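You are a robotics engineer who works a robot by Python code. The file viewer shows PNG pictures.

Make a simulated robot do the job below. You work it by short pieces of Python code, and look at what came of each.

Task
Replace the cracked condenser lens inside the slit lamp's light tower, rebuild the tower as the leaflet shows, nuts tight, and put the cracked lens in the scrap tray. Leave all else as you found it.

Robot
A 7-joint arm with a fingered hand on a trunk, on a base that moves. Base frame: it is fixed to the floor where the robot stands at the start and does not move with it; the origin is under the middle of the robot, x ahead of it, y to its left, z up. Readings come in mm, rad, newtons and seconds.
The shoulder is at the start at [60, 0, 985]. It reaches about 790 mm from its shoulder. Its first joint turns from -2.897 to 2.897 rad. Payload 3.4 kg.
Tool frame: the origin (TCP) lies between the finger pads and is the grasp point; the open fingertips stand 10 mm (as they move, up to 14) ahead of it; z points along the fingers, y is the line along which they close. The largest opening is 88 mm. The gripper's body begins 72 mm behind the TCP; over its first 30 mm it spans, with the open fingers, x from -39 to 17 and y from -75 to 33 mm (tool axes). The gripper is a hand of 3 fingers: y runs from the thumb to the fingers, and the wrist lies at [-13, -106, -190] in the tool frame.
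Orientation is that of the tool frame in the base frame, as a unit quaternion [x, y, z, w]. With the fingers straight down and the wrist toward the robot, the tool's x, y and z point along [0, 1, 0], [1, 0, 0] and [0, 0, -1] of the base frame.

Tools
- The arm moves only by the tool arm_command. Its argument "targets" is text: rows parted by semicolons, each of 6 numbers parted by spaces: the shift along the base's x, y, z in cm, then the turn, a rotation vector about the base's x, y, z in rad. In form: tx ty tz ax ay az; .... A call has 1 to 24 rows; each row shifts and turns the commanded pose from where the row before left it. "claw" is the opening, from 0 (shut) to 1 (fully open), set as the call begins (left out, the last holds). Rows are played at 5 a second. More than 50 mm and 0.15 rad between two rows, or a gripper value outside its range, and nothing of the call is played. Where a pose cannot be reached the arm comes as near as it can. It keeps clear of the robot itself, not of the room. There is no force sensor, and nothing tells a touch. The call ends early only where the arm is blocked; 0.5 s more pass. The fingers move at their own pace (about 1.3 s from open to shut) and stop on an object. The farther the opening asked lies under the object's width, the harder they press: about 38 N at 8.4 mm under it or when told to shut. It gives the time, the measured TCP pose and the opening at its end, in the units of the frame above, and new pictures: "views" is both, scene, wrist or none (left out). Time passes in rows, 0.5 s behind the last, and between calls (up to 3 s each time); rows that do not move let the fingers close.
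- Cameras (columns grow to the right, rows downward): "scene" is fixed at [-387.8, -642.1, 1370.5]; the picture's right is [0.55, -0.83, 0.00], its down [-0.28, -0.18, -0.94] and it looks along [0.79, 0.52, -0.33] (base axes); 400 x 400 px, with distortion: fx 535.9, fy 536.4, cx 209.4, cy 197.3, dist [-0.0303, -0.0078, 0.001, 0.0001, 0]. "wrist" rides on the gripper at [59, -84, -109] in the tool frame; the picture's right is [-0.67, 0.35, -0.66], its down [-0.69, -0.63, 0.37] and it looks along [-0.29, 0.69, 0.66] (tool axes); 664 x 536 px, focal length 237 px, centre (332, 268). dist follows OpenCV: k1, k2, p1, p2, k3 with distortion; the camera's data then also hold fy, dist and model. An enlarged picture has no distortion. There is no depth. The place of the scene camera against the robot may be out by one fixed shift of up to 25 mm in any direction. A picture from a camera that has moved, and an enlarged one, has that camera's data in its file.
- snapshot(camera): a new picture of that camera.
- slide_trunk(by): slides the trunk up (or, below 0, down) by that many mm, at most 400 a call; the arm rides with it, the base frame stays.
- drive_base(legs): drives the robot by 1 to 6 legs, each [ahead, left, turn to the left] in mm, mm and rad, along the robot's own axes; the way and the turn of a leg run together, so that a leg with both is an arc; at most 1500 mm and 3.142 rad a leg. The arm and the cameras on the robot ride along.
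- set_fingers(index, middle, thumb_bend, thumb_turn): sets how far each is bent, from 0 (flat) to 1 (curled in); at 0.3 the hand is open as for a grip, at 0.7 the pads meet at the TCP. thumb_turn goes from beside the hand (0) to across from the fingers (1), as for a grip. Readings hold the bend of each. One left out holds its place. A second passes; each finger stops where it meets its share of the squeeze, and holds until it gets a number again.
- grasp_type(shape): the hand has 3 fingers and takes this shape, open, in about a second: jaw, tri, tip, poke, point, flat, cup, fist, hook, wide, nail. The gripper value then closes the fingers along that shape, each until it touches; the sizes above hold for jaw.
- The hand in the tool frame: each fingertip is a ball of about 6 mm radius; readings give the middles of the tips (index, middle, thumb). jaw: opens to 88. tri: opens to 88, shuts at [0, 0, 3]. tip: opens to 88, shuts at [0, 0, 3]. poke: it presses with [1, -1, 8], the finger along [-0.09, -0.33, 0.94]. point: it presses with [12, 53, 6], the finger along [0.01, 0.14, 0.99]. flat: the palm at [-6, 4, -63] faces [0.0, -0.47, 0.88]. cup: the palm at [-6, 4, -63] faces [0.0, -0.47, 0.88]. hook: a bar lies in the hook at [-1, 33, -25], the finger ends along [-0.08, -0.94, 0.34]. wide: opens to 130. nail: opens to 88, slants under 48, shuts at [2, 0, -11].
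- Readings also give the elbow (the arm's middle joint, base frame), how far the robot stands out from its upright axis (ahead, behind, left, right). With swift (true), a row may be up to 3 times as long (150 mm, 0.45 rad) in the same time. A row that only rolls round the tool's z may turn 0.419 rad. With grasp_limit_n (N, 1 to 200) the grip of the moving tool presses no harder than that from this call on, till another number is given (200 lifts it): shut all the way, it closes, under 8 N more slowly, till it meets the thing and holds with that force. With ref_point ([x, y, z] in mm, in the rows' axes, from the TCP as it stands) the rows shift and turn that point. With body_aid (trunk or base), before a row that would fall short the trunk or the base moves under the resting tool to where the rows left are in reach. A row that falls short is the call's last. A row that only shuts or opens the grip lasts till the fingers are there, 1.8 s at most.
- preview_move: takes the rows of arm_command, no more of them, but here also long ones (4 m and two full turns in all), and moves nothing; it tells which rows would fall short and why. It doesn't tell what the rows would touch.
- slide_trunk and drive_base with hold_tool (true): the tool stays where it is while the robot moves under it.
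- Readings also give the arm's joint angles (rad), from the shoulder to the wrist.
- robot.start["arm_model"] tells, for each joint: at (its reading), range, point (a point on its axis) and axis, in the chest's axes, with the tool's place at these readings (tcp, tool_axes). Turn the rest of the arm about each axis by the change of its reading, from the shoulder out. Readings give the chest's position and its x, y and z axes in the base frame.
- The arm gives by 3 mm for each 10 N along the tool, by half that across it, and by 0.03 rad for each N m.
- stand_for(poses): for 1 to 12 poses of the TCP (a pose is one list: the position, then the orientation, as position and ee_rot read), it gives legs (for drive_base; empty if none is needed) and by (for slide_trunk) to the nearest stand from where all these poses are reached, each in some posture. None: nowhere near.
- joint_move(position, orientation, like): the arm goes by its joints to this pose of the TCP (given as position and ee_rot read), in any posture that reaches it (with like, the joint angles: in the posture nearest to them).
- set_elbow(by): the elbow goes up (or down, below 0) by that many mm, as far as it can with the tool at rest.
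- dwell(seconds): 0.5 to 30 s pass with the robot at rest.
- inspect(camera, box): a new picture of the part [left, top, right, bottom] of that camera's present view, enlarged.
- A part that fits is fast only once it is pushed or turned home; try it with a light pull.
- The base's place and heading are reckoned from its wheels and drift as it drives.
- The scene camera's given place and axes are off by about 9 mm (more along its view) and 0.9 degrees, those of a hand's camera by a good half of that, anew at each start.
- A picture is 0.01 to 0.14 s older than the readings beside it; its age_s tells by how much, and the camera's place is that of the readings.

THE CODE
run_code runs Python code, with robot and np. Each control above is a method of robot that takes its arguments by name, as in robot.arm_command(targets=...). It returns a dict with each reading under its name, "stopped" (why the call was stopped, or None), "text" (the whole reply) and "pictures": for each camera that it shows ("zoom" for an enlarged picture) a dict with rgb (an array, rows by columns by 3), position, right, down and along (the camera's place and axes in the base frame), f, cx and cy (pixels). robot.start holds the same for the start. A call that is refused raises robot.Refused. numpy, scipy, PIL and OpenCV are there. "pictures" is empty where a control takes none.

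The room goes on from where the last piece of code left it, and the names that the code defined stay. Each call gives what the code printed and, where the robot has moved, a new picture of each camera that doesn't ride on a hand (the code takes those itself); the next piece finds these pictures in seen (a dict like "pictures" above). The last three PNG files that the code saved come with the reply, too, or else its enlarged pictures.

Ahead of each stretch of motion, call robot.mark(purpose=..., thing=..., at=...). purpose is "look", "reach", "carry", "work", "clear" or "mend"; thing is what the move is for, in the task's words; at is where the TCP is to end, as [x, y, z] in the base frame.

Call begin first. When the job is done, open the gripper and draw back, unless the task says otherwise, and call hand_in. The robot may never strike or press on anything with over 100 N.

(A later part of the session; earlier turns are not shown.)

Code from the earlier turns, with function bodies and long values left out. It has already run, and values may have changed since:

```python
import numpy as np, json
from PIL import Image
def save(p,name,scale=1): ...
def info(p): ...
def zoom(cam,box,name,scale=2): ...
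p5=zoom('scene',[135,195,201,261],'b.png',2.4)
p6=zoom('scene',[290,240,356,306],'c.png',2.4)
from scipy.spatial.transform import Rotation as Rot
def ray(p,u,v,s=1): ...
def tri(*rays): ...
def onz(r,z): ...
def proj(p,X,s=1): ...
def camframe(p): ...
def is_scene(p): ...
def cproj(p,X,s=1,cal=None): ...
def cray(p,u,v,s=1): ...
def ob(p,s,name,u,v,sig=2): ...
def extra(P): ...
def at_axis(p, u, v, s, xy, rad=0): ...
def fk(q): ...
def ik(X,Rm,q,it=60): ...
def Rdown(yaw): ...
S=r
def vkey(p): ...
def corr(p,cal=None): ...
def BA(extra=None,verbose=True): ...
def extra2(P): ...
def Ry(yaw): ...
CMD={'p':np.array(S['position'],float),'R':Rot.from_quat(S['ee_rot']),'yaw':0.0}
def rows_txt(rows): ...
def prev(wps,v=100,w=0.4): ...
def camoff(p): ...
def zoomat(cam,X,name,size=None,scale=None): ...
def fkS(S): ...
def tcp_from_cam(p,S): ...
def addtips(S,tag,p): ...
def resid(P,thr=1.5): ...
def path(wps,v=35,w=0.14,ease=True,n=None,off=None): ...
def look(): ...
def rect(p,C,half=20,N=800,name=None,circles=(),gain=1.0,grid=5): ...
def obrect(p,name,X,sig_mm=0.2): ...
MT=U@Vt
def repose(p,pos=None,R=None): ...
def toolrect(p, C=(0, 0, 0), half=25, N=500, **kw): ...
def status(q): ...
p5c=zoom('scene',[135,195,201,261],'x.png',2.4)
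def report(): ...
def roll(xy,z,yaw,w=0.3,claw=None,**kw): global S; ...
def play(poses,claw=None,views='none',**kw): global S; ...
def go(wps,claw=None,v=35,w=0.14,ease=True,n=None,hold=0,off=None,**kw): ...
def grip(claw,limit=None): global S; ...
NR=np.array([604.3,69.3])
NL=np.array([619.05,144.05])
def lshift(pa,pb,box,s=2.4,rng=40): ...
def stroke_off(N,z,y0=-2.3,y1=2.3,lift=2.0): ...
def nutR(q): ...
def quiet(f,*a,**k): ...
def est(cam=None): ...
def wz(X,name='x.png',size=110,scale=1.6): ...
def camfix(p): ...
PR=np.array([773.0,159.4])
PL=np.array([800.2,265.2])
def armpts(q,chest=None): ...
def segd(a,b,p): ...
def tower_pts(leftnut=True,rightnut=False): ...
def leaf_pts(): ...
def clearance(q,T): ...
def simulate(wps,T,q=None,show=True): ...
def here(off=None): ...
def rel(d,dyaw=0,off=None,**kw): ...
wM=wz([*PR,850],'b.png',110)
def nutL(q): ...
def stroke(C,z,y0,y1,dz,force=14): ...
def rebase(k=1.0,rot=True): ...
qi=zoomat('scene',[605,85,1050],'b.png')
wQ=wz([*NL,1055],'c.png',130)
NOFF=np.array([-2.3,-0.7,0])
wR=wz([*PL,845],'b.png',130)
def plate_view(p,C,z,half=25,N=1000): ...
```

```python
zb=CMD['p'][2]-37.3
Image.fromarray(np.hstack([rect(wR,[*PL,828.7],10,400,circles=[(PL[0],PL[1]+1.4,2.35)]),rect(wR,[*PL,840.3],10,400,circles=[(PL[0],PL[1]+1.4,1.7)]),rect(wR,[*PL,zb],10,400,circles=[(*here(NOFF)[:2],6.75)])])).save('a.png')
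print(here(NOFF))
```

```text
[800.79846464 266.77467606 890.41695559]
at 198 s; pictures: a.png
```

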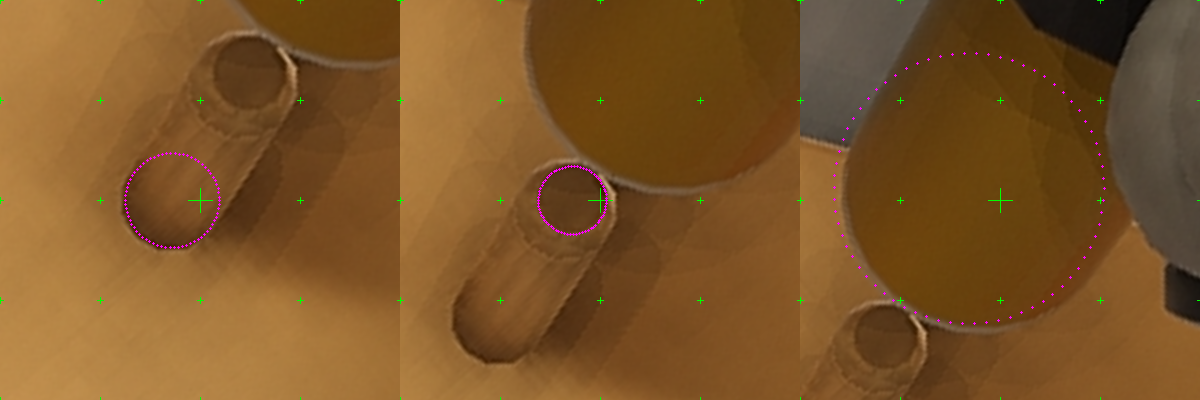

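```python
rel([-0.1,0.1,-18.5],v=5,ease=False)
wS=wz([*PL,855],'b.png',130)
Image.fromarray(np.hstack([toolrect(wR,(0,0,2),22,gain=2,circles=[13.3]),toolrect(wS,(0,0,2),22,gain=2,circles=[13.3])])).save('a.png')
```

```text
t 199.2 cmd [801.2 269.2 871.9] yaw 0.1 err [-0.2 -2.   1.6] fk [ 0.7 -2.4  0.9] rot [ 0.    -0.003 -0.001] w 20.7 q [-0.48  1.12 -0.46  1.    0.54  0.46 -0.11] cz 1088.8
at 199 s; pictures: scene, b.png, a.png
```

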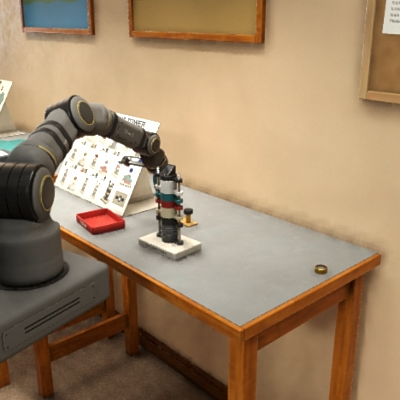

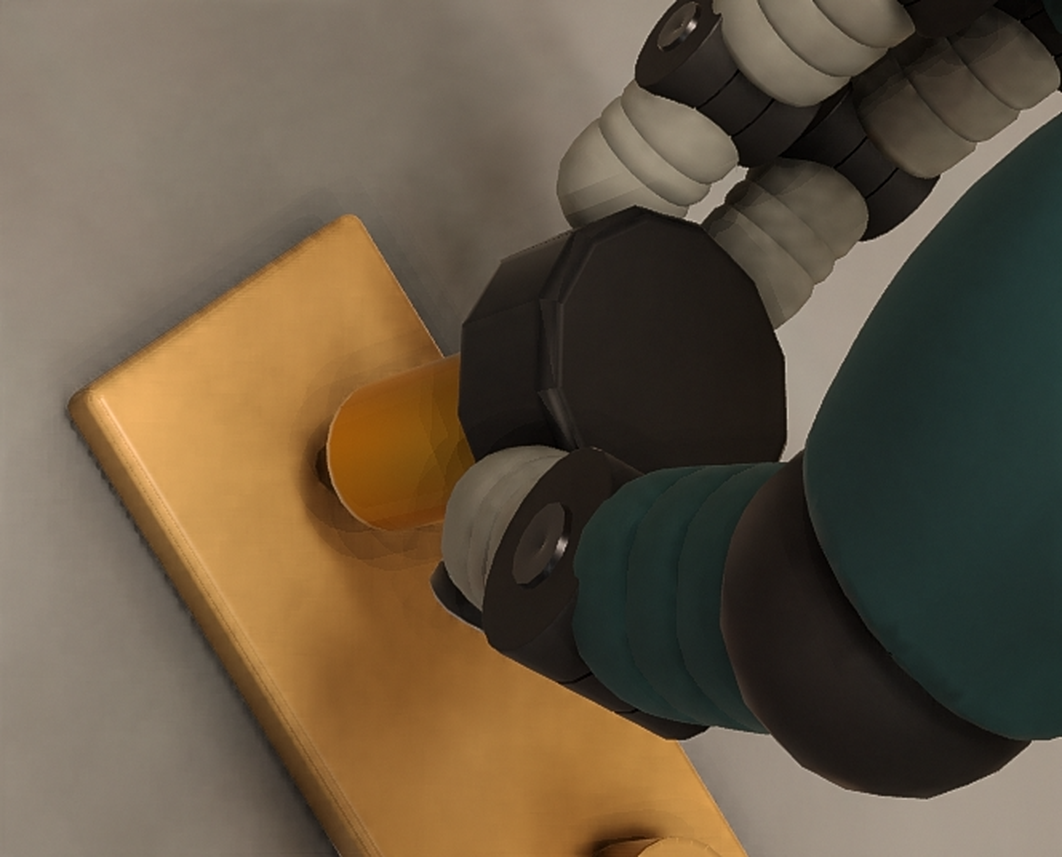

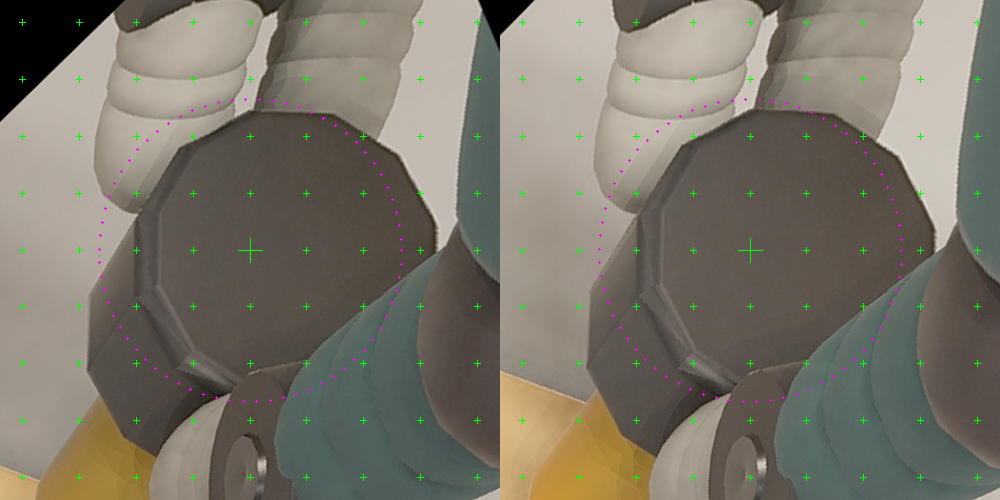

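```python
rel([0,0,-7.3],v=4,ease=False)
robot.mark(purpose='clear',thing='left nut on its peg',at=[*PL,940])
grip(0.45)
wT=wz([*PL,855],'c.png',130)
rebase(); PEGL_TCP=CMD['p'].copy()
TC=(NR+NL)/2; TY=-np.arctan2(*(NL-NR)); print(TC,TY)
wp=[(*PL,920,0.1),(770,235,1010,0.0),(690,165,1062,TY),(*TC,1058,TY)]
simulate(wp,tower_pts(False)); simulate(wp,leaf_pts())
```

```text
t 200.0 cmd [801.2 269.2 864.6] yaw 0.1 err [-1.2 -1.7  0.5] fk [ 0.2 -2.8  0.8] rot [ 0.    -0.003 -0.001] w 20.7 q [-0.47  1.13 -0.45  1.    0.54  0.45 -0.11] cz 1088.8
t 201.4 cmd [801.2 269.2 864.6] yaw 0.1 err [-2.4 -2.2  0.6] fk [ 0.4 -3.6  1.3] rot [-0.001 -0.001 -0.001] w 39.6 q [-0.47  1.13 -0.45  1.    0.54  0.45 -0.12] cz 1088.8
   tips [[4.9, 26.0, 3.9], [-9.0, 26.6, 3.3], [-1.4, -26.8, 1.6]]
rebase [-1.1 -2.8  0.8] [-0.001 -0.     0.   ] -> [800.1 266.5 865.4]
[611.675 106.675] -0.19482156296053102
{'fore': 69, 'wrist': 71, 'hand': 87, 'cam': 117} end elbow [ 211.  105. 1350.] [-1.22 -0.04 -1.2   2.03 -0.33  0.51  0.45]
{'fore': 102, 'wrist': 86, 'hand': 51, 'cam': 48} end elbow [ 211.  105. 1350.] [-1.22 -0.04 -1.2   2.03 -0.33  0.51  0.45]
at 201 s; pictures: scene, c.png
```

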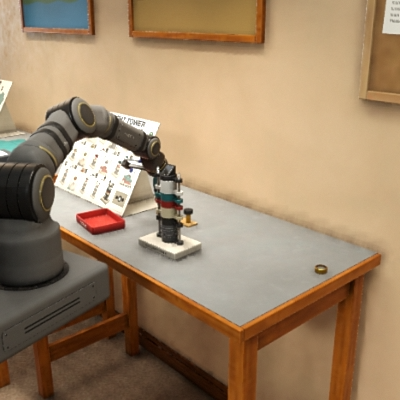

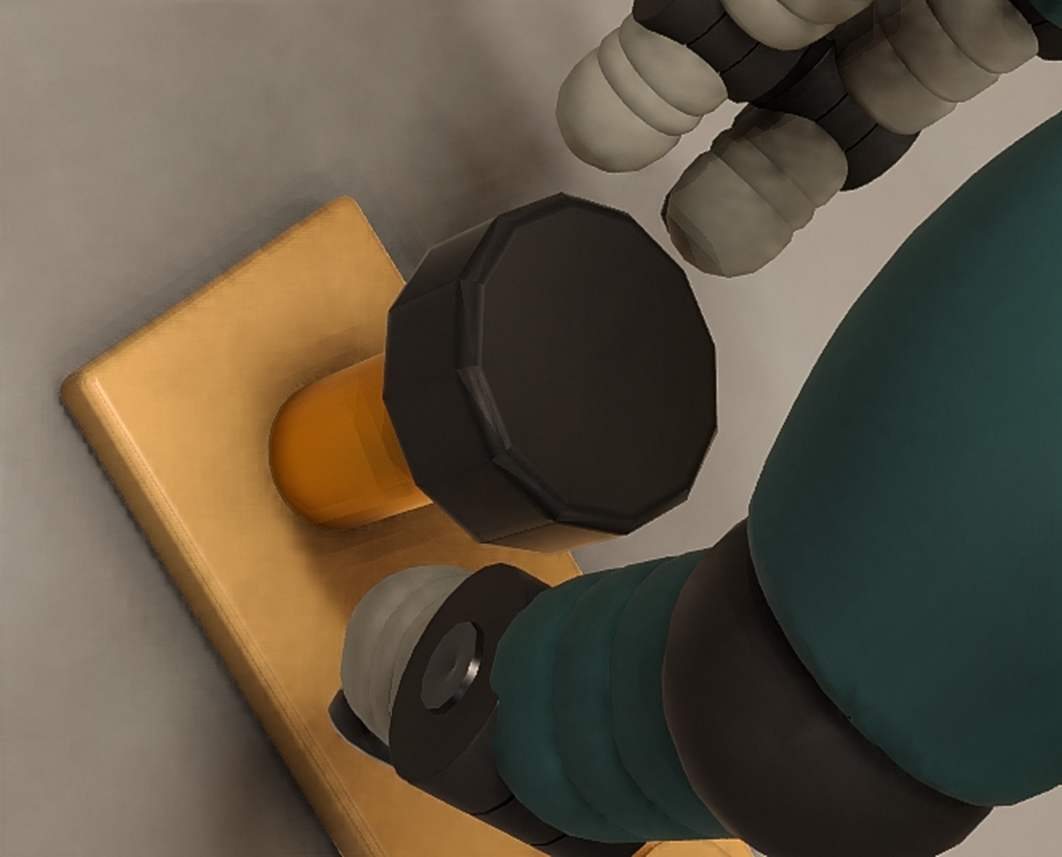

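```python
robot.mark(purpose='reach',thing='mirror cap',at=[*TC,1014])
OFF=np.array([-1.6,0.0,0.])
go([(*PL,915,0.1),(770,235,1010,0.0),(690,165,1064,TY),(*(TC+[6,3]),1063,TY),(*TC,1045,TY)],v=32,claw=0.66)
rebase()
wU=wz([*TC,1020],'b.png',220)
qk=zoomat('scene',[605,85,1030],'c.png')
print(at_axis(qk,0,0,2.4,TC))
def show_tower(p,z,name=None,r=20,ears=True,N=500,half=50):
    cs=[(*TC,r)]+([(*NL,3),(*NR,3)] if ears else [])
    return rect(p,[*TC,z],half,N,name,circles=cs,gain=1.8,grid=10)
Image.fromarray(np.hstack([show_tower(wU,1015.3,N=640),show_tower(wU,1028.8,N=640)])).save('a.png')
```

```text
t 205.5 cmd [ 612.   108.2 1045. ] yaw -0.19 err [ 0.8  0.2 -0.7] fk [0.6 1.2 1.4] rot [ 0.001 -0.004 -0.002] w 56.7 q [-1.28  0.03 -1.28  2.05 -0.21  0.46  0.36] cz 1090.2
rebase [0.2 1.1 0.4] [-0.001 -0.004 -0.002] -> [ 612.2  109.4 1045.4]
(array([ 570.7,  155.6, 1108.2]), 63.8)
at 206 s; pictures: scene, b.png, c.png, a.png
```

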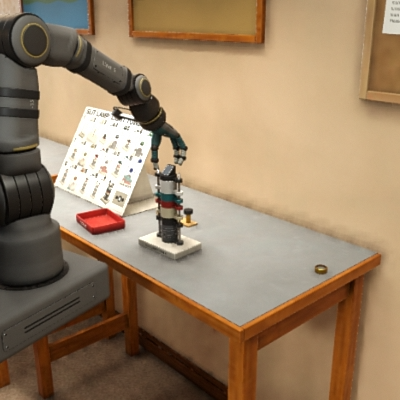

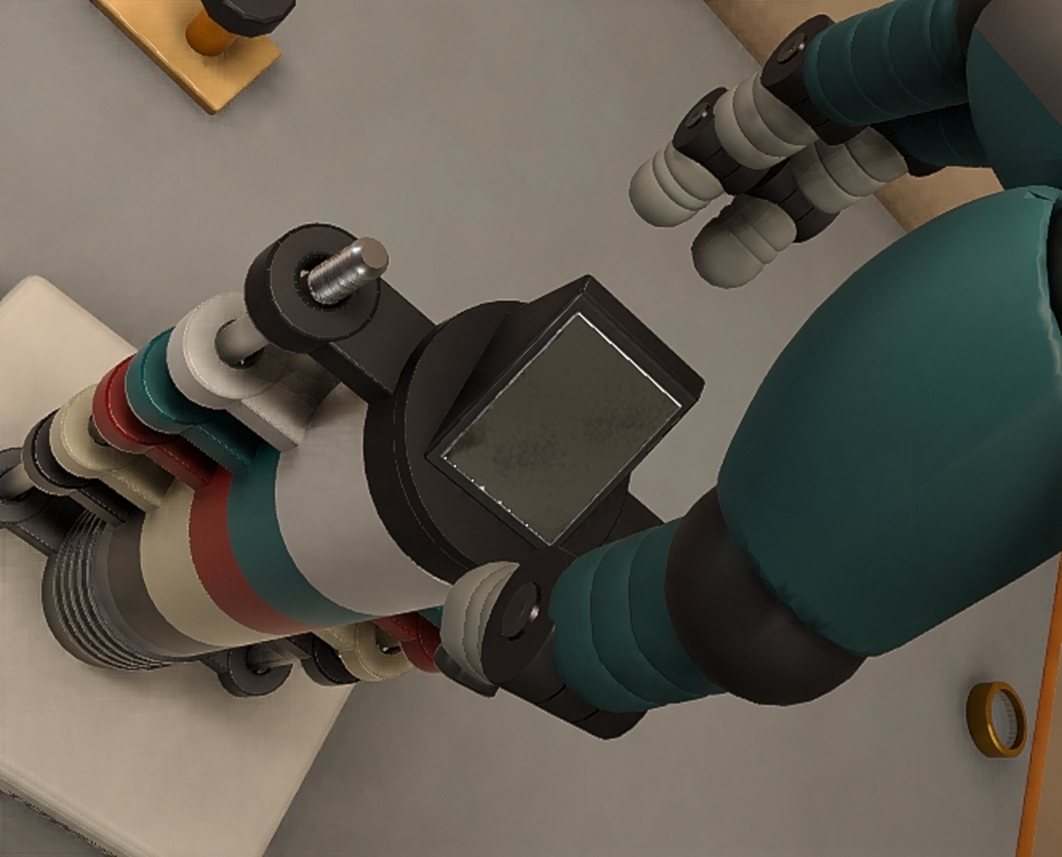

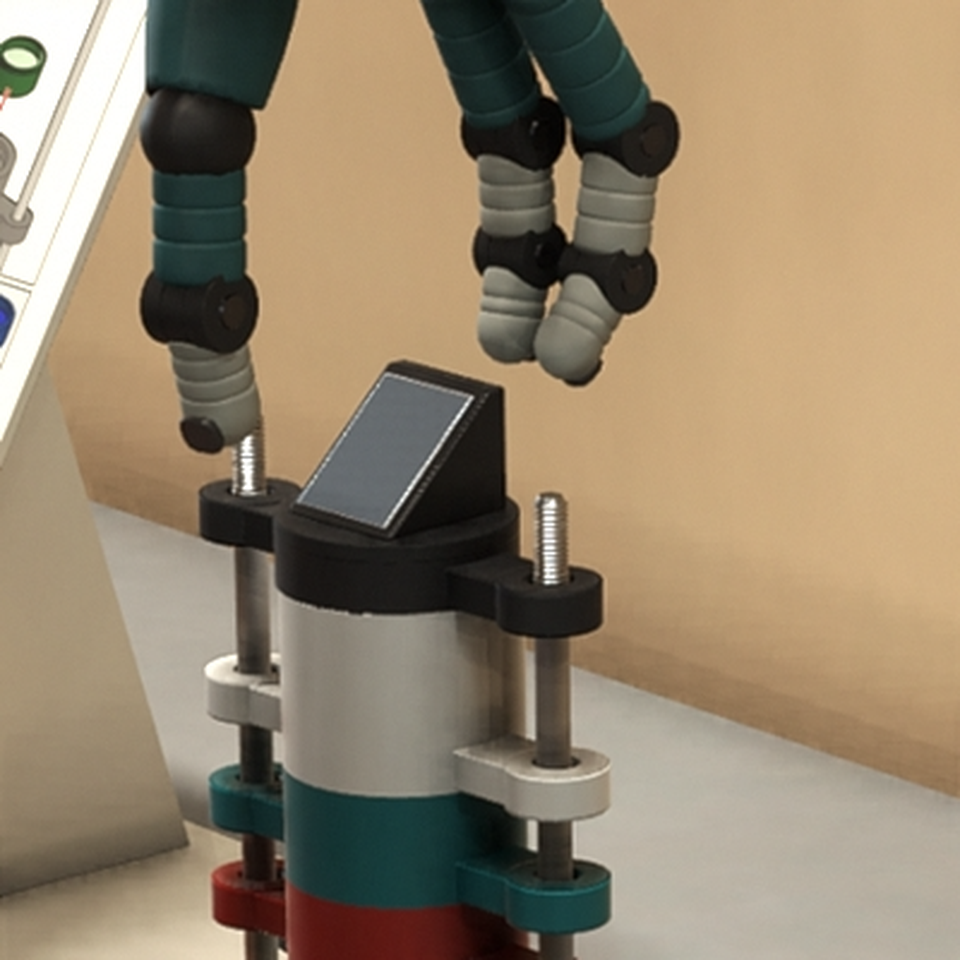

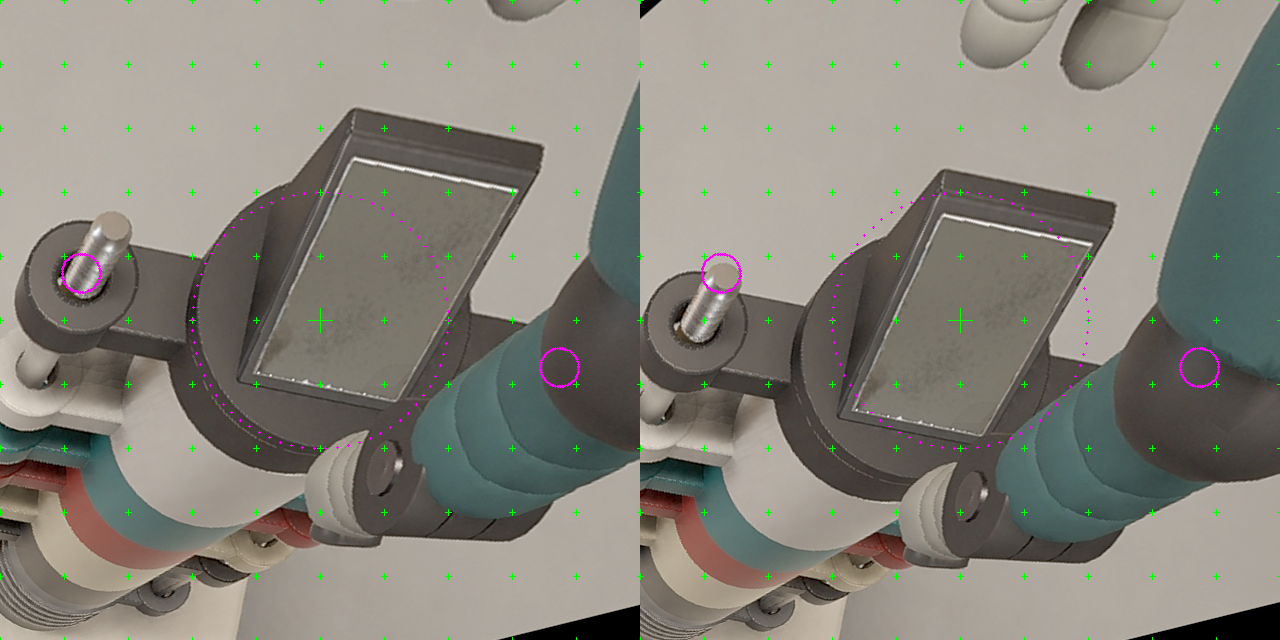

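```python
for n,u,v in [('cap top',397,559),('cap/white',399,613),('white/teal',403,797),('teal/red',405,908)]:
    print(n,at_axis(qk,u,v,2.4,TC,20.7))
print(at_axis(qk,275,560,2.4,TC),at_axis(qk,519,530,2.4,TC),at_axis(qk,283,700,2.4,TC),at_axis(qk,527,700,2.4,TC))
for n,u,v in [('teal/red',497,93),('red/cream',498,193),('cream/black',500,335)]: print(n,at_axis(p5c,u,v,2.4,TC,20.7))
R_=CMD['R']
for t,uv in zip(S['fingertips'],[(510,331),(567,348),(220,410)]):
    X=CMD['p']+R_.apply(t); print(X.round(1),cproj(qk,X,2.4).round(0),uv)
```

```text
cap top (array([ 595. ,   94.5, 1016.4]), 0.4)
cap/white (array([ 595. ,   94.3, 1007. ]), 0.2)
white/teal (array([595.1,  94.3, 974.6]), 0.1)
teal/red (array([595.1,  94.3, 954.9]), 0.1)
(array([ 598.8,  123.2, 1010.6]), 21.0) (array([ 623.7,   90.2, 1015.2]), -20.4) (array([599.3, 122.6, 985.8]), 20.2) (array([624.2,  89.5, 985. ]), -21.3)
teal/red (array([595.6,  93.6, 955.2]), -0.7)
red/cream (array([595.5,  93.7, 937.2]), -0.6)
cream/black (array([595.4,  93.8, 911.4]), -0.5)
[ 647.3  107.3 1041.2] [517. 338.] (510, 331)
[ 645.1   93.7 1042.3] [573. 346.] (567, 348)
[ 576.9  116.1 1043. ] [223. 410.] (220, 410)
at 206 s; pictures: none, as the robot has not moved
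```

```python
print('table by plate',at_axis(p5,777,470,2.4,(751,144.7)),'by lens',at_axis(p6,449,497,2.4,(696,-270.8),15.3), at_axis(p6,452,392,2.4,(696,-270.8)), at_axis(p6,356,440,2.4,(696,-270.8))[1],at_axis(p6,545,440,2.4,(696,-270.8))[1])
TCg=TC+[-0.4,-0.3]
go([(*TCg,1015.0,TY)],v=12)
grip(0.0,14)
rebase(); GZ={'cap':CMD['p'][2]-1007.0}
wV=wz([*TC,1020],'b.png',200)
ql=zoomat('scene',[605,85,1030],'a.png')
```

```text
table by plate (array([750.9, 144.8, 824.1]), 0.1) by lens (array([ 681.8, -276.6,  822.4]), -0.8) (array([ 696. , -270.7,  833.6]), 0.1) 14.6 -15.1
t 206.6 cmd [ 611.6  107.9 1015. ] yaw -0.19 err [ 0.4 -0.3 -1.6] fk [ 0.4  0.9 -0.2] rot [ 0.007  0.001 -0.001] w 56.7 q [-1.11  0.14 -1.16  2.1   0.05  0.35  0.15] cz 1090.2
t 208.4 cmd [ 611.6  107.9 1015. ] yaw -0.19 err [ 0.6 -0.3 -1.3] fk [ 0.4  1.  -0.2] rot [ 0.007  0.001 -0.001] w 32.8 q [-1.11  0.14 -1.16  2.1   0.05  0.35  0.16] cz 1090.2
   tips [[5.1, 22.8, 4.0], [-9.7, 23.7, 3.7], [0.3, -25.8, 3.7]]
rebase [ 0.1  0.9 -1. ] [ 0.006  0.    -0.001] -> [ 611.7  108.8 1014. ]
at 208 s; pictures: scene, b.png, a.png
```

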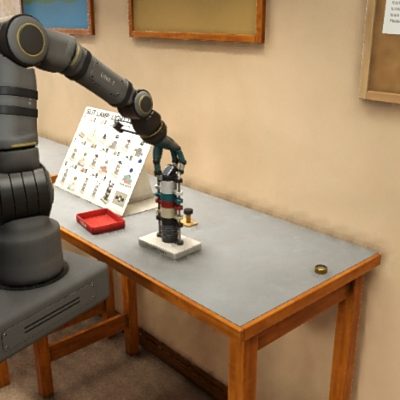

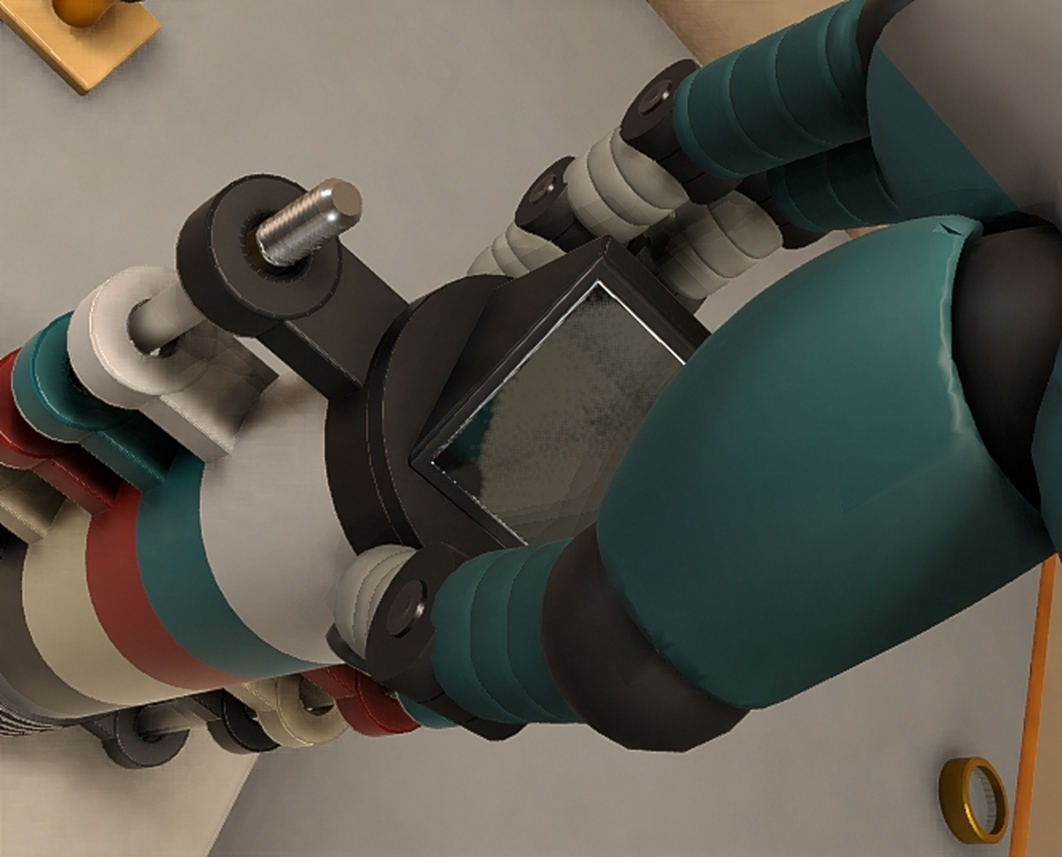

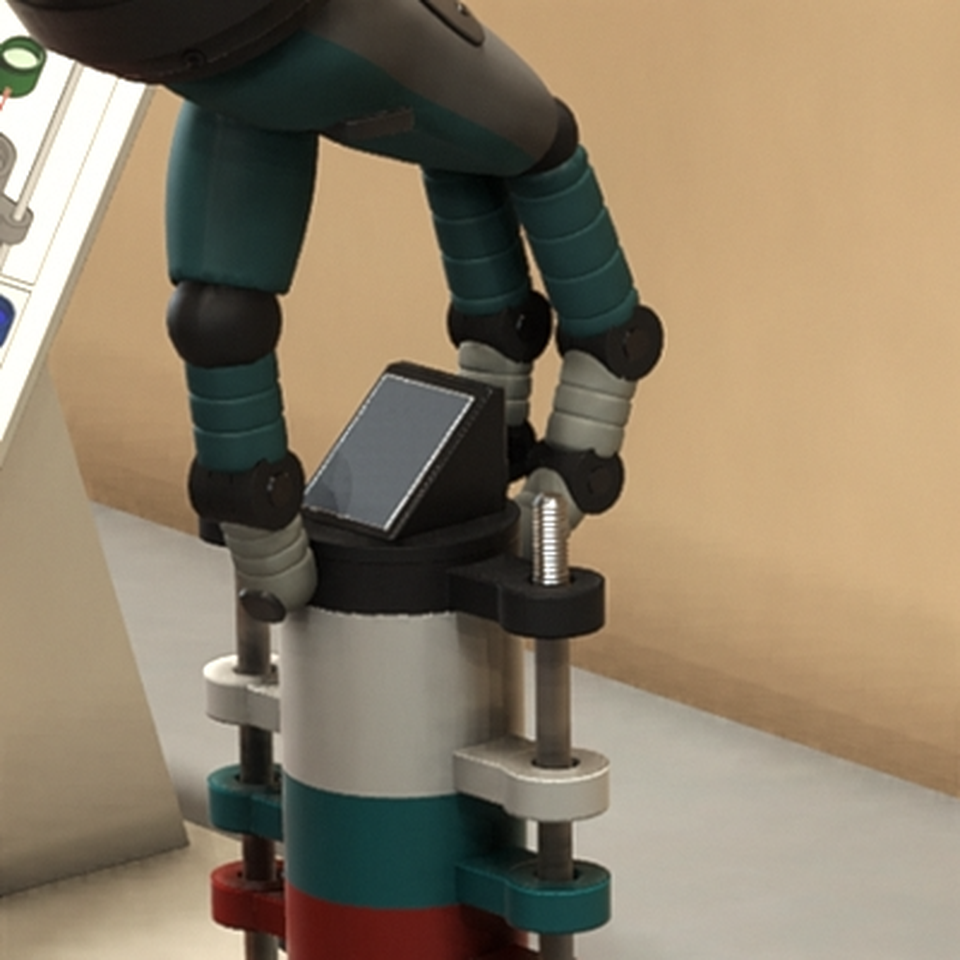

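```python
AV=np.array([np.cos(TY),np.sin(TY)]); BV=np.array([-np.sin(TY),np.cos(TY)])
PARK={n:TC+AV*a+BV*-165 for n,a in (('cap',170),('white',88),('teal',6),('red',-76))}; print(PARK)
robot.mark(purpose='carry',thing='mirror cap to the table',at=[*PARK['cap'],831])
rel([0,-0.5,34],v=9)
rebase()
wW=wz([*TC,1020],'b.png',200)
qm=zoomat('scene',[605,85,1030],'a.png')
```

```text
{'cap': array([746.51638529, -88.11411882]), 'white': array([666.06764251, -72.23961774]), 'teal': array([585.61889973, -56.36511665]), 'red': array([505.17015695, -40.49061557])}
t 209.8 cmd [ 611.7  108.3 1048. ] yaw -0.2 err [-0.8 -0.3 -0.4] fk [-0.1 -0.2  1. ] rot [-0.007  0.005  0.   ] w 32.5 q [-1.31  0.02 -1.31  2.04 -0.23  0.48  0.37] cz 1090.2
rebase [-0.8 -0.2  0.2] [-0.007  0.005 -0.   ] -> [ 610.8  108.1 1048.2]
at 210 s; pictures: scene, b.png, a.png
```

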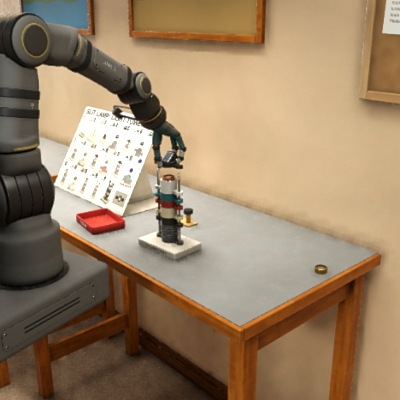

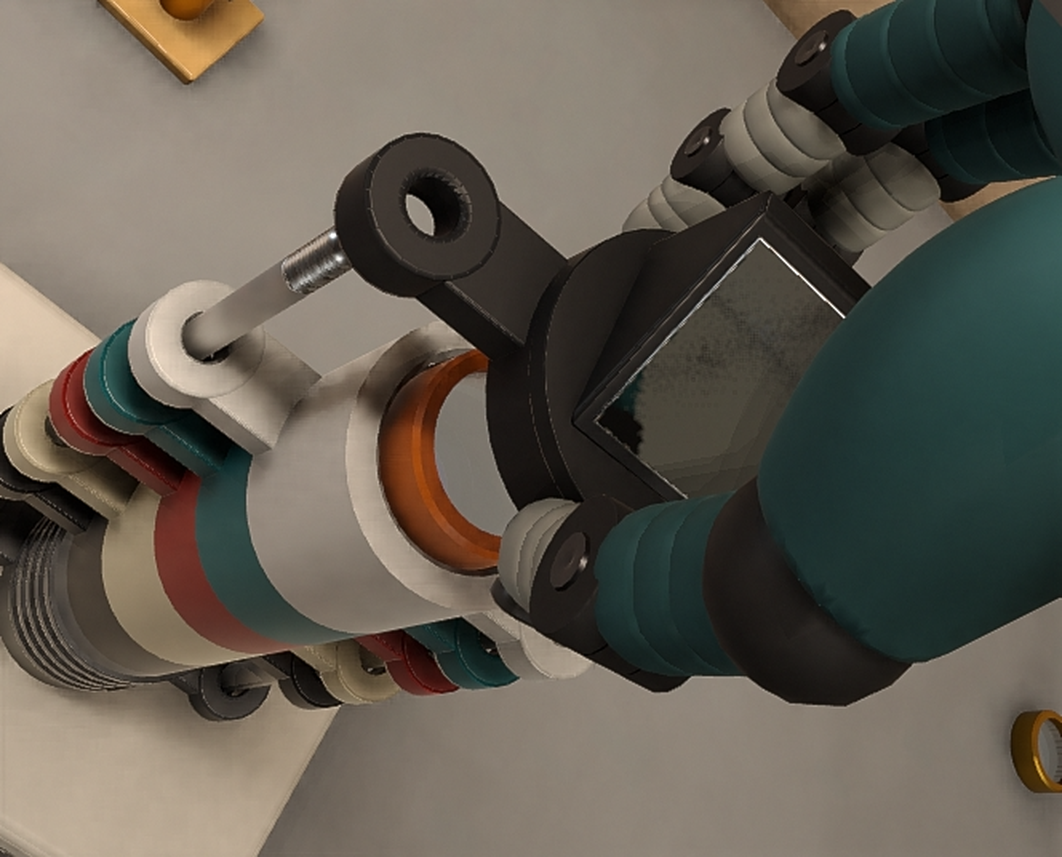

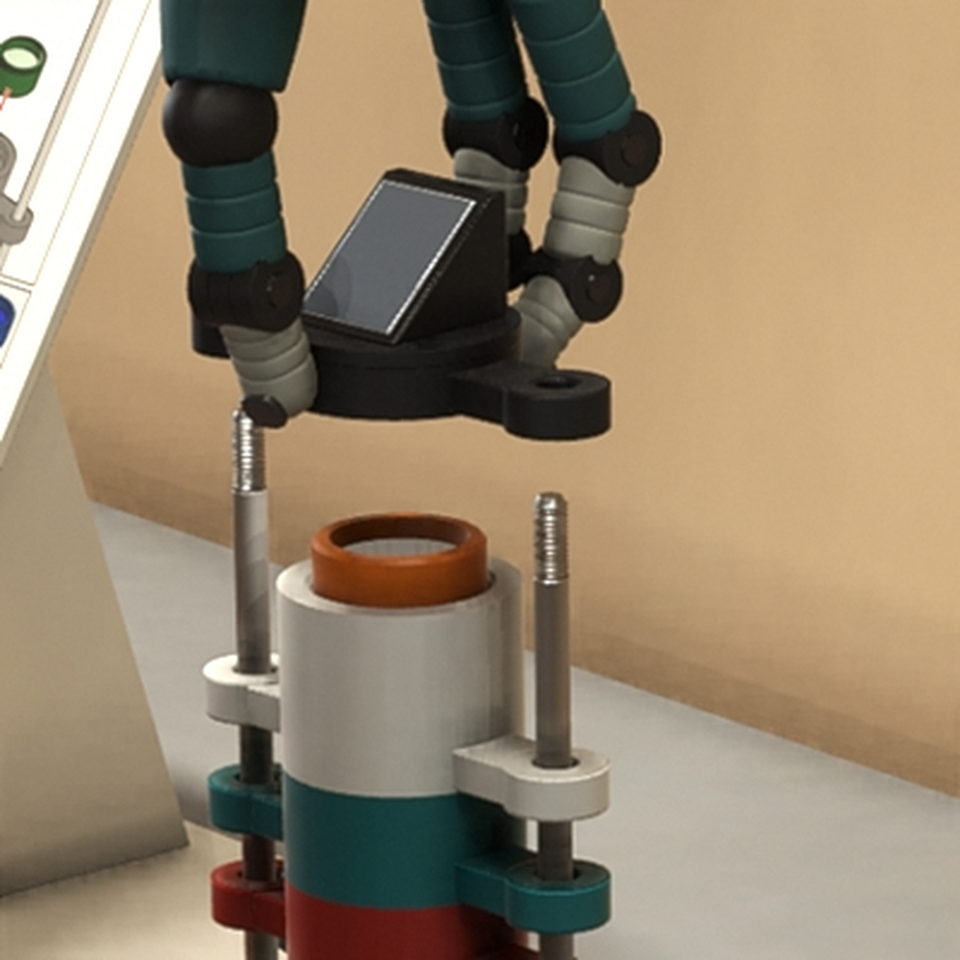

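```python
pk=PARK['cap']
wp=[(*(TC+AV*25-BV*75),1052,TY),(*(pk-AV*30+BV*15),960,TY),(*pk,880,TY),(*pk,838,TY)]
simulate(wp,tower_pts(False))
go(wp,v=32)
rebase()
qn=zoomat('scene',[*pk,840],'a.png')
wX=wz([*pk,830],'b.png',200)
```

```text
{'fore': 72, 'wrist': 92, 'hand': 87, 'cam': 54} end elbow [ 419.   72. 1187.] [ 0.11  1.08 -0.46  1.24  1.2   0.44 -1.02]
t 213.1 cmd [746.8 -86.5 838. ] yaw -0.19 err [ 1.8 -0.3  0.1] fk [ 2.   0.2 -0.9] rot [ 0.004 -0.005 -0.002] w 32.2 q [ 0.12  1.07 -0.44  1.24  1.19  0.43 -1.02] cz 1088.3
rebase [ 1.6  0.2 -0.7] [ 0.003 -0.004 -0.002] -> [748.4 -86.3 837.3]
at 213 s; pictures: scene, a.png, b.png
```

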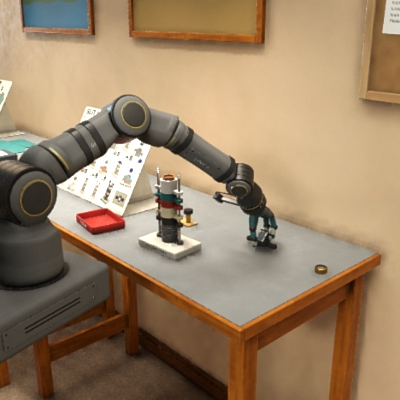

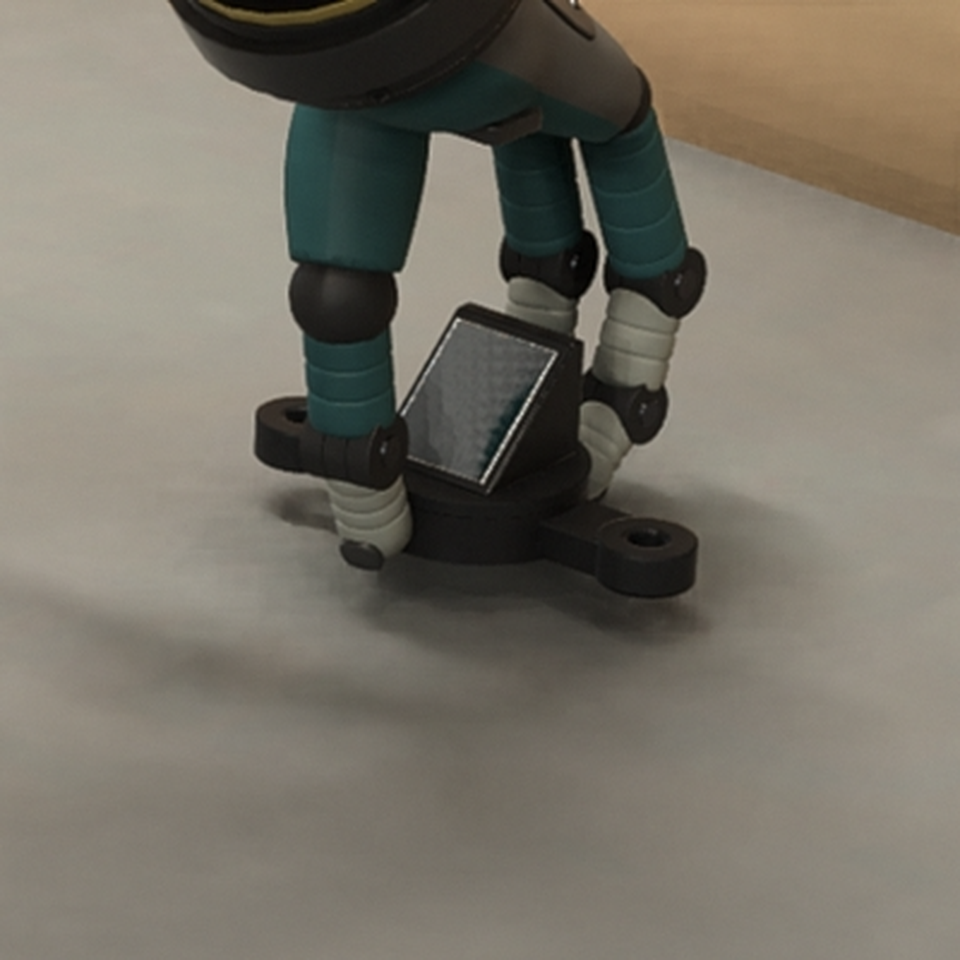

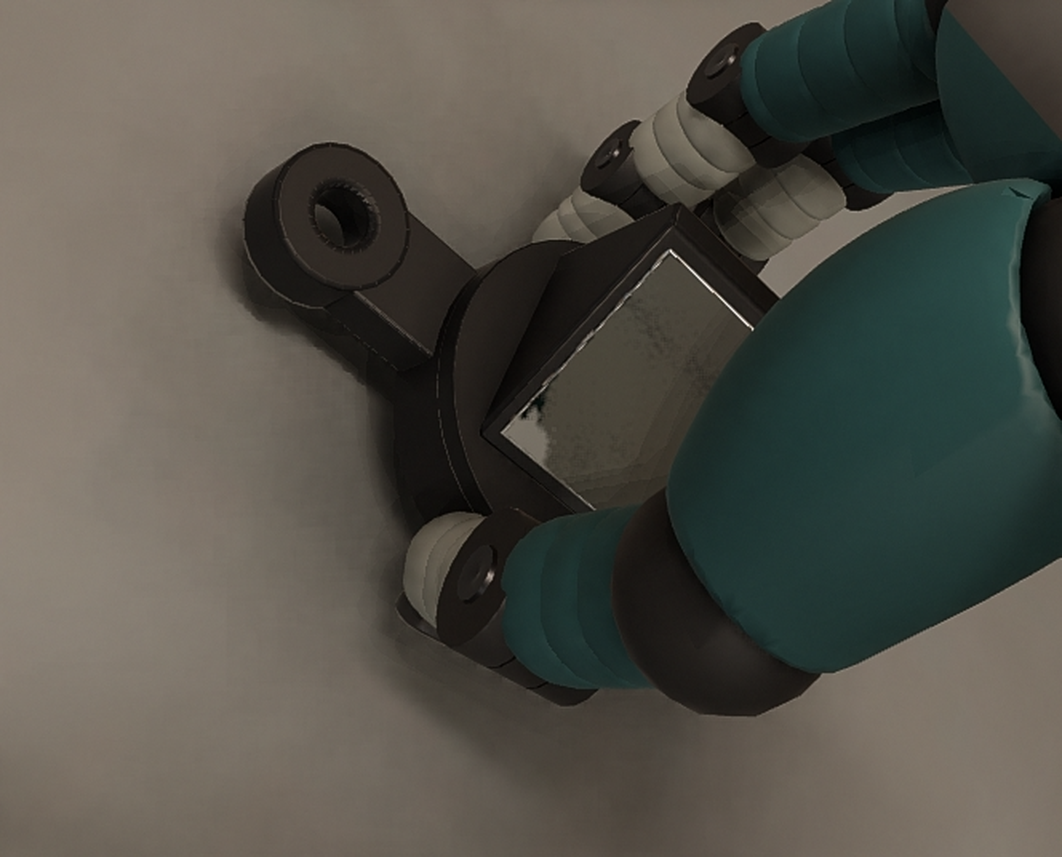

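```python
c=here()[:2]; zb=at_axis(qn,477,565,2.4,c,21)[0][2]; print(zb,CMD['p'][2]-zb)
ZT=823.2
d=min(zb-ZT,CMD['p'][2]-(ZT+7.5)); print(d)
rel([0,0,-d],v=3,ease=False)
qo=zoomat('scene',[*pk,840],'x.png'); print(lshift(qn,qo,(590,505,705,610)),lshift(qn,qo,(280,150,420,340)))
robot.mark(purpose='clear',thing='mirror cap on the table',at=[*pk,880])
grip(0.66)
rebase(); PT={'cap':CMD['p'].copy()}
qp=zoomat('scene',[*pk,840],'a.png'); print(lshift(qo,qp,(590,535,705,640)))
```

```text
830.6 6.709406463670689
6.609406463670666
t 214.2 cmd [748.4 -86.3 830.7] yaw -0.2 err [-1.2 -1.8 -0.5] fk [ 0.3  0.3 -0.6] rot [0.    0.    0.001] w 33.6 q [ 0.12  1.09 -0.44  1.23  1.18  0.43 -1.02] cz 1088.3
[-0.19 -4.84  0.95] [-0.47 -5.83  1.  ]
t 215.6 cmd [748.4 -86.3 830.7] yaw -0.2 err [-1.3 -1.8 -0.3] fk [ 0.3  0.4 -0.5] rot [ 0.  0. -0.] w 57.7 q [ 0.12  1.09 -0.44  1.23  1.18  0.43 -1.02] cz 1088.3
   tips [[4.4, 35.0, 3.9], [-8.6, 35.0, 3.5], [0.7, -34.7, 2.1]]
rebase [-0.5 -0.1 -0.4] [-0.001  0.002  0.001] -> [747.9 -86.4 830.3]
[ 0.   -2.57  0.92]
at 216 s; pictures: scene, x.png, a.png
```

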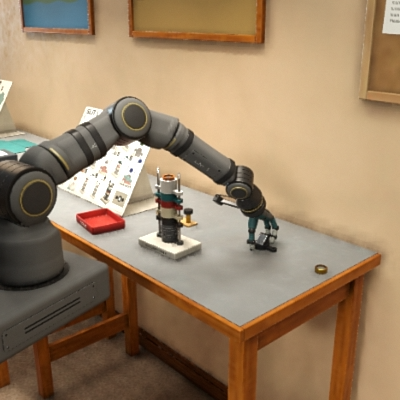

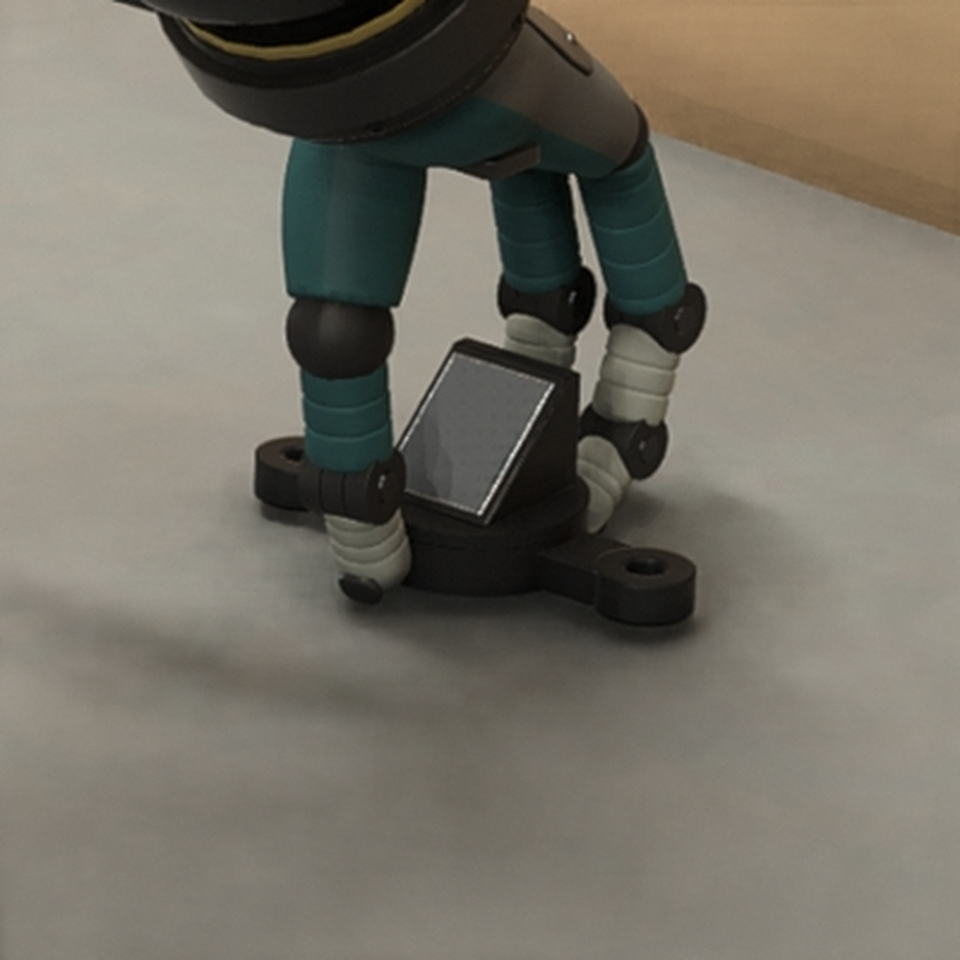

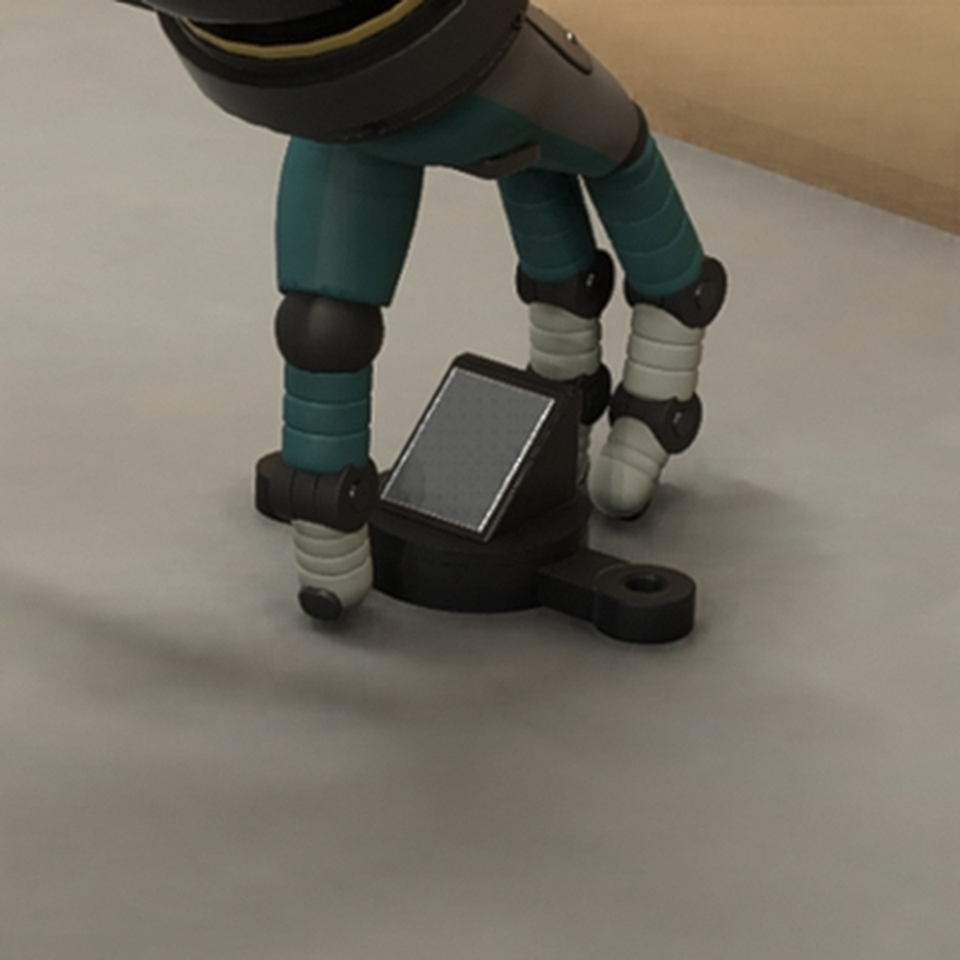

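```python
ZT=821.0
wY=wz([*pk,830],'x.png',200); CAPW=wY
robot.mark(purpose='reach',thing='white tube with its lens',at=[*TC,999])
wp=[(*pk,875,TY),(*(pk-AV*35+BV*15),975,TY),(*(TC+AV*25-BV*75),1052,TY),(*(TC-BV*12),1052,TY),(*TC,1035,TY),(*TC,1015,TY)]
simulate(wp,tower_pts(False))
go(wp,v=32)
rebase()
wZ=wz([*TC,1007],'b.png',220)
qq=zoomat('scene',[605,85,1010],'c.png')
Image.fromarray(np.hstack([show_tower(wZ,1007,N=640,r=20.7),show_tower(wZ,1028.8,N=640)])).save('a.png')
```

```text
{'fore': 74, 'wrist': 92, 'hand': 63, 'cam': 62} end elbow [ 229.  146. 1345.] [-1.15  0.14 -1.2   2.1   0.04  0.36  0.17]
t 219.0 cmd [ 612.   108.2 1015. ] yaw -0.19 err [-0.3 -1.1  2.5] fk [0.8 0.3 1.1] rot [ 0.003  0.003 -0.001] w 58.2 q [-1.11  0.14 -1.16  2.09  0.04  0.36  0.17] cz 1088.6
rebase [ 0.1 -0.1  1.4] [ 0.004  0.003 -0.001] -> [ 612.1  108.1 1016.4]
at 219 s; pictures: scene, b.png, c.png, a.png
```

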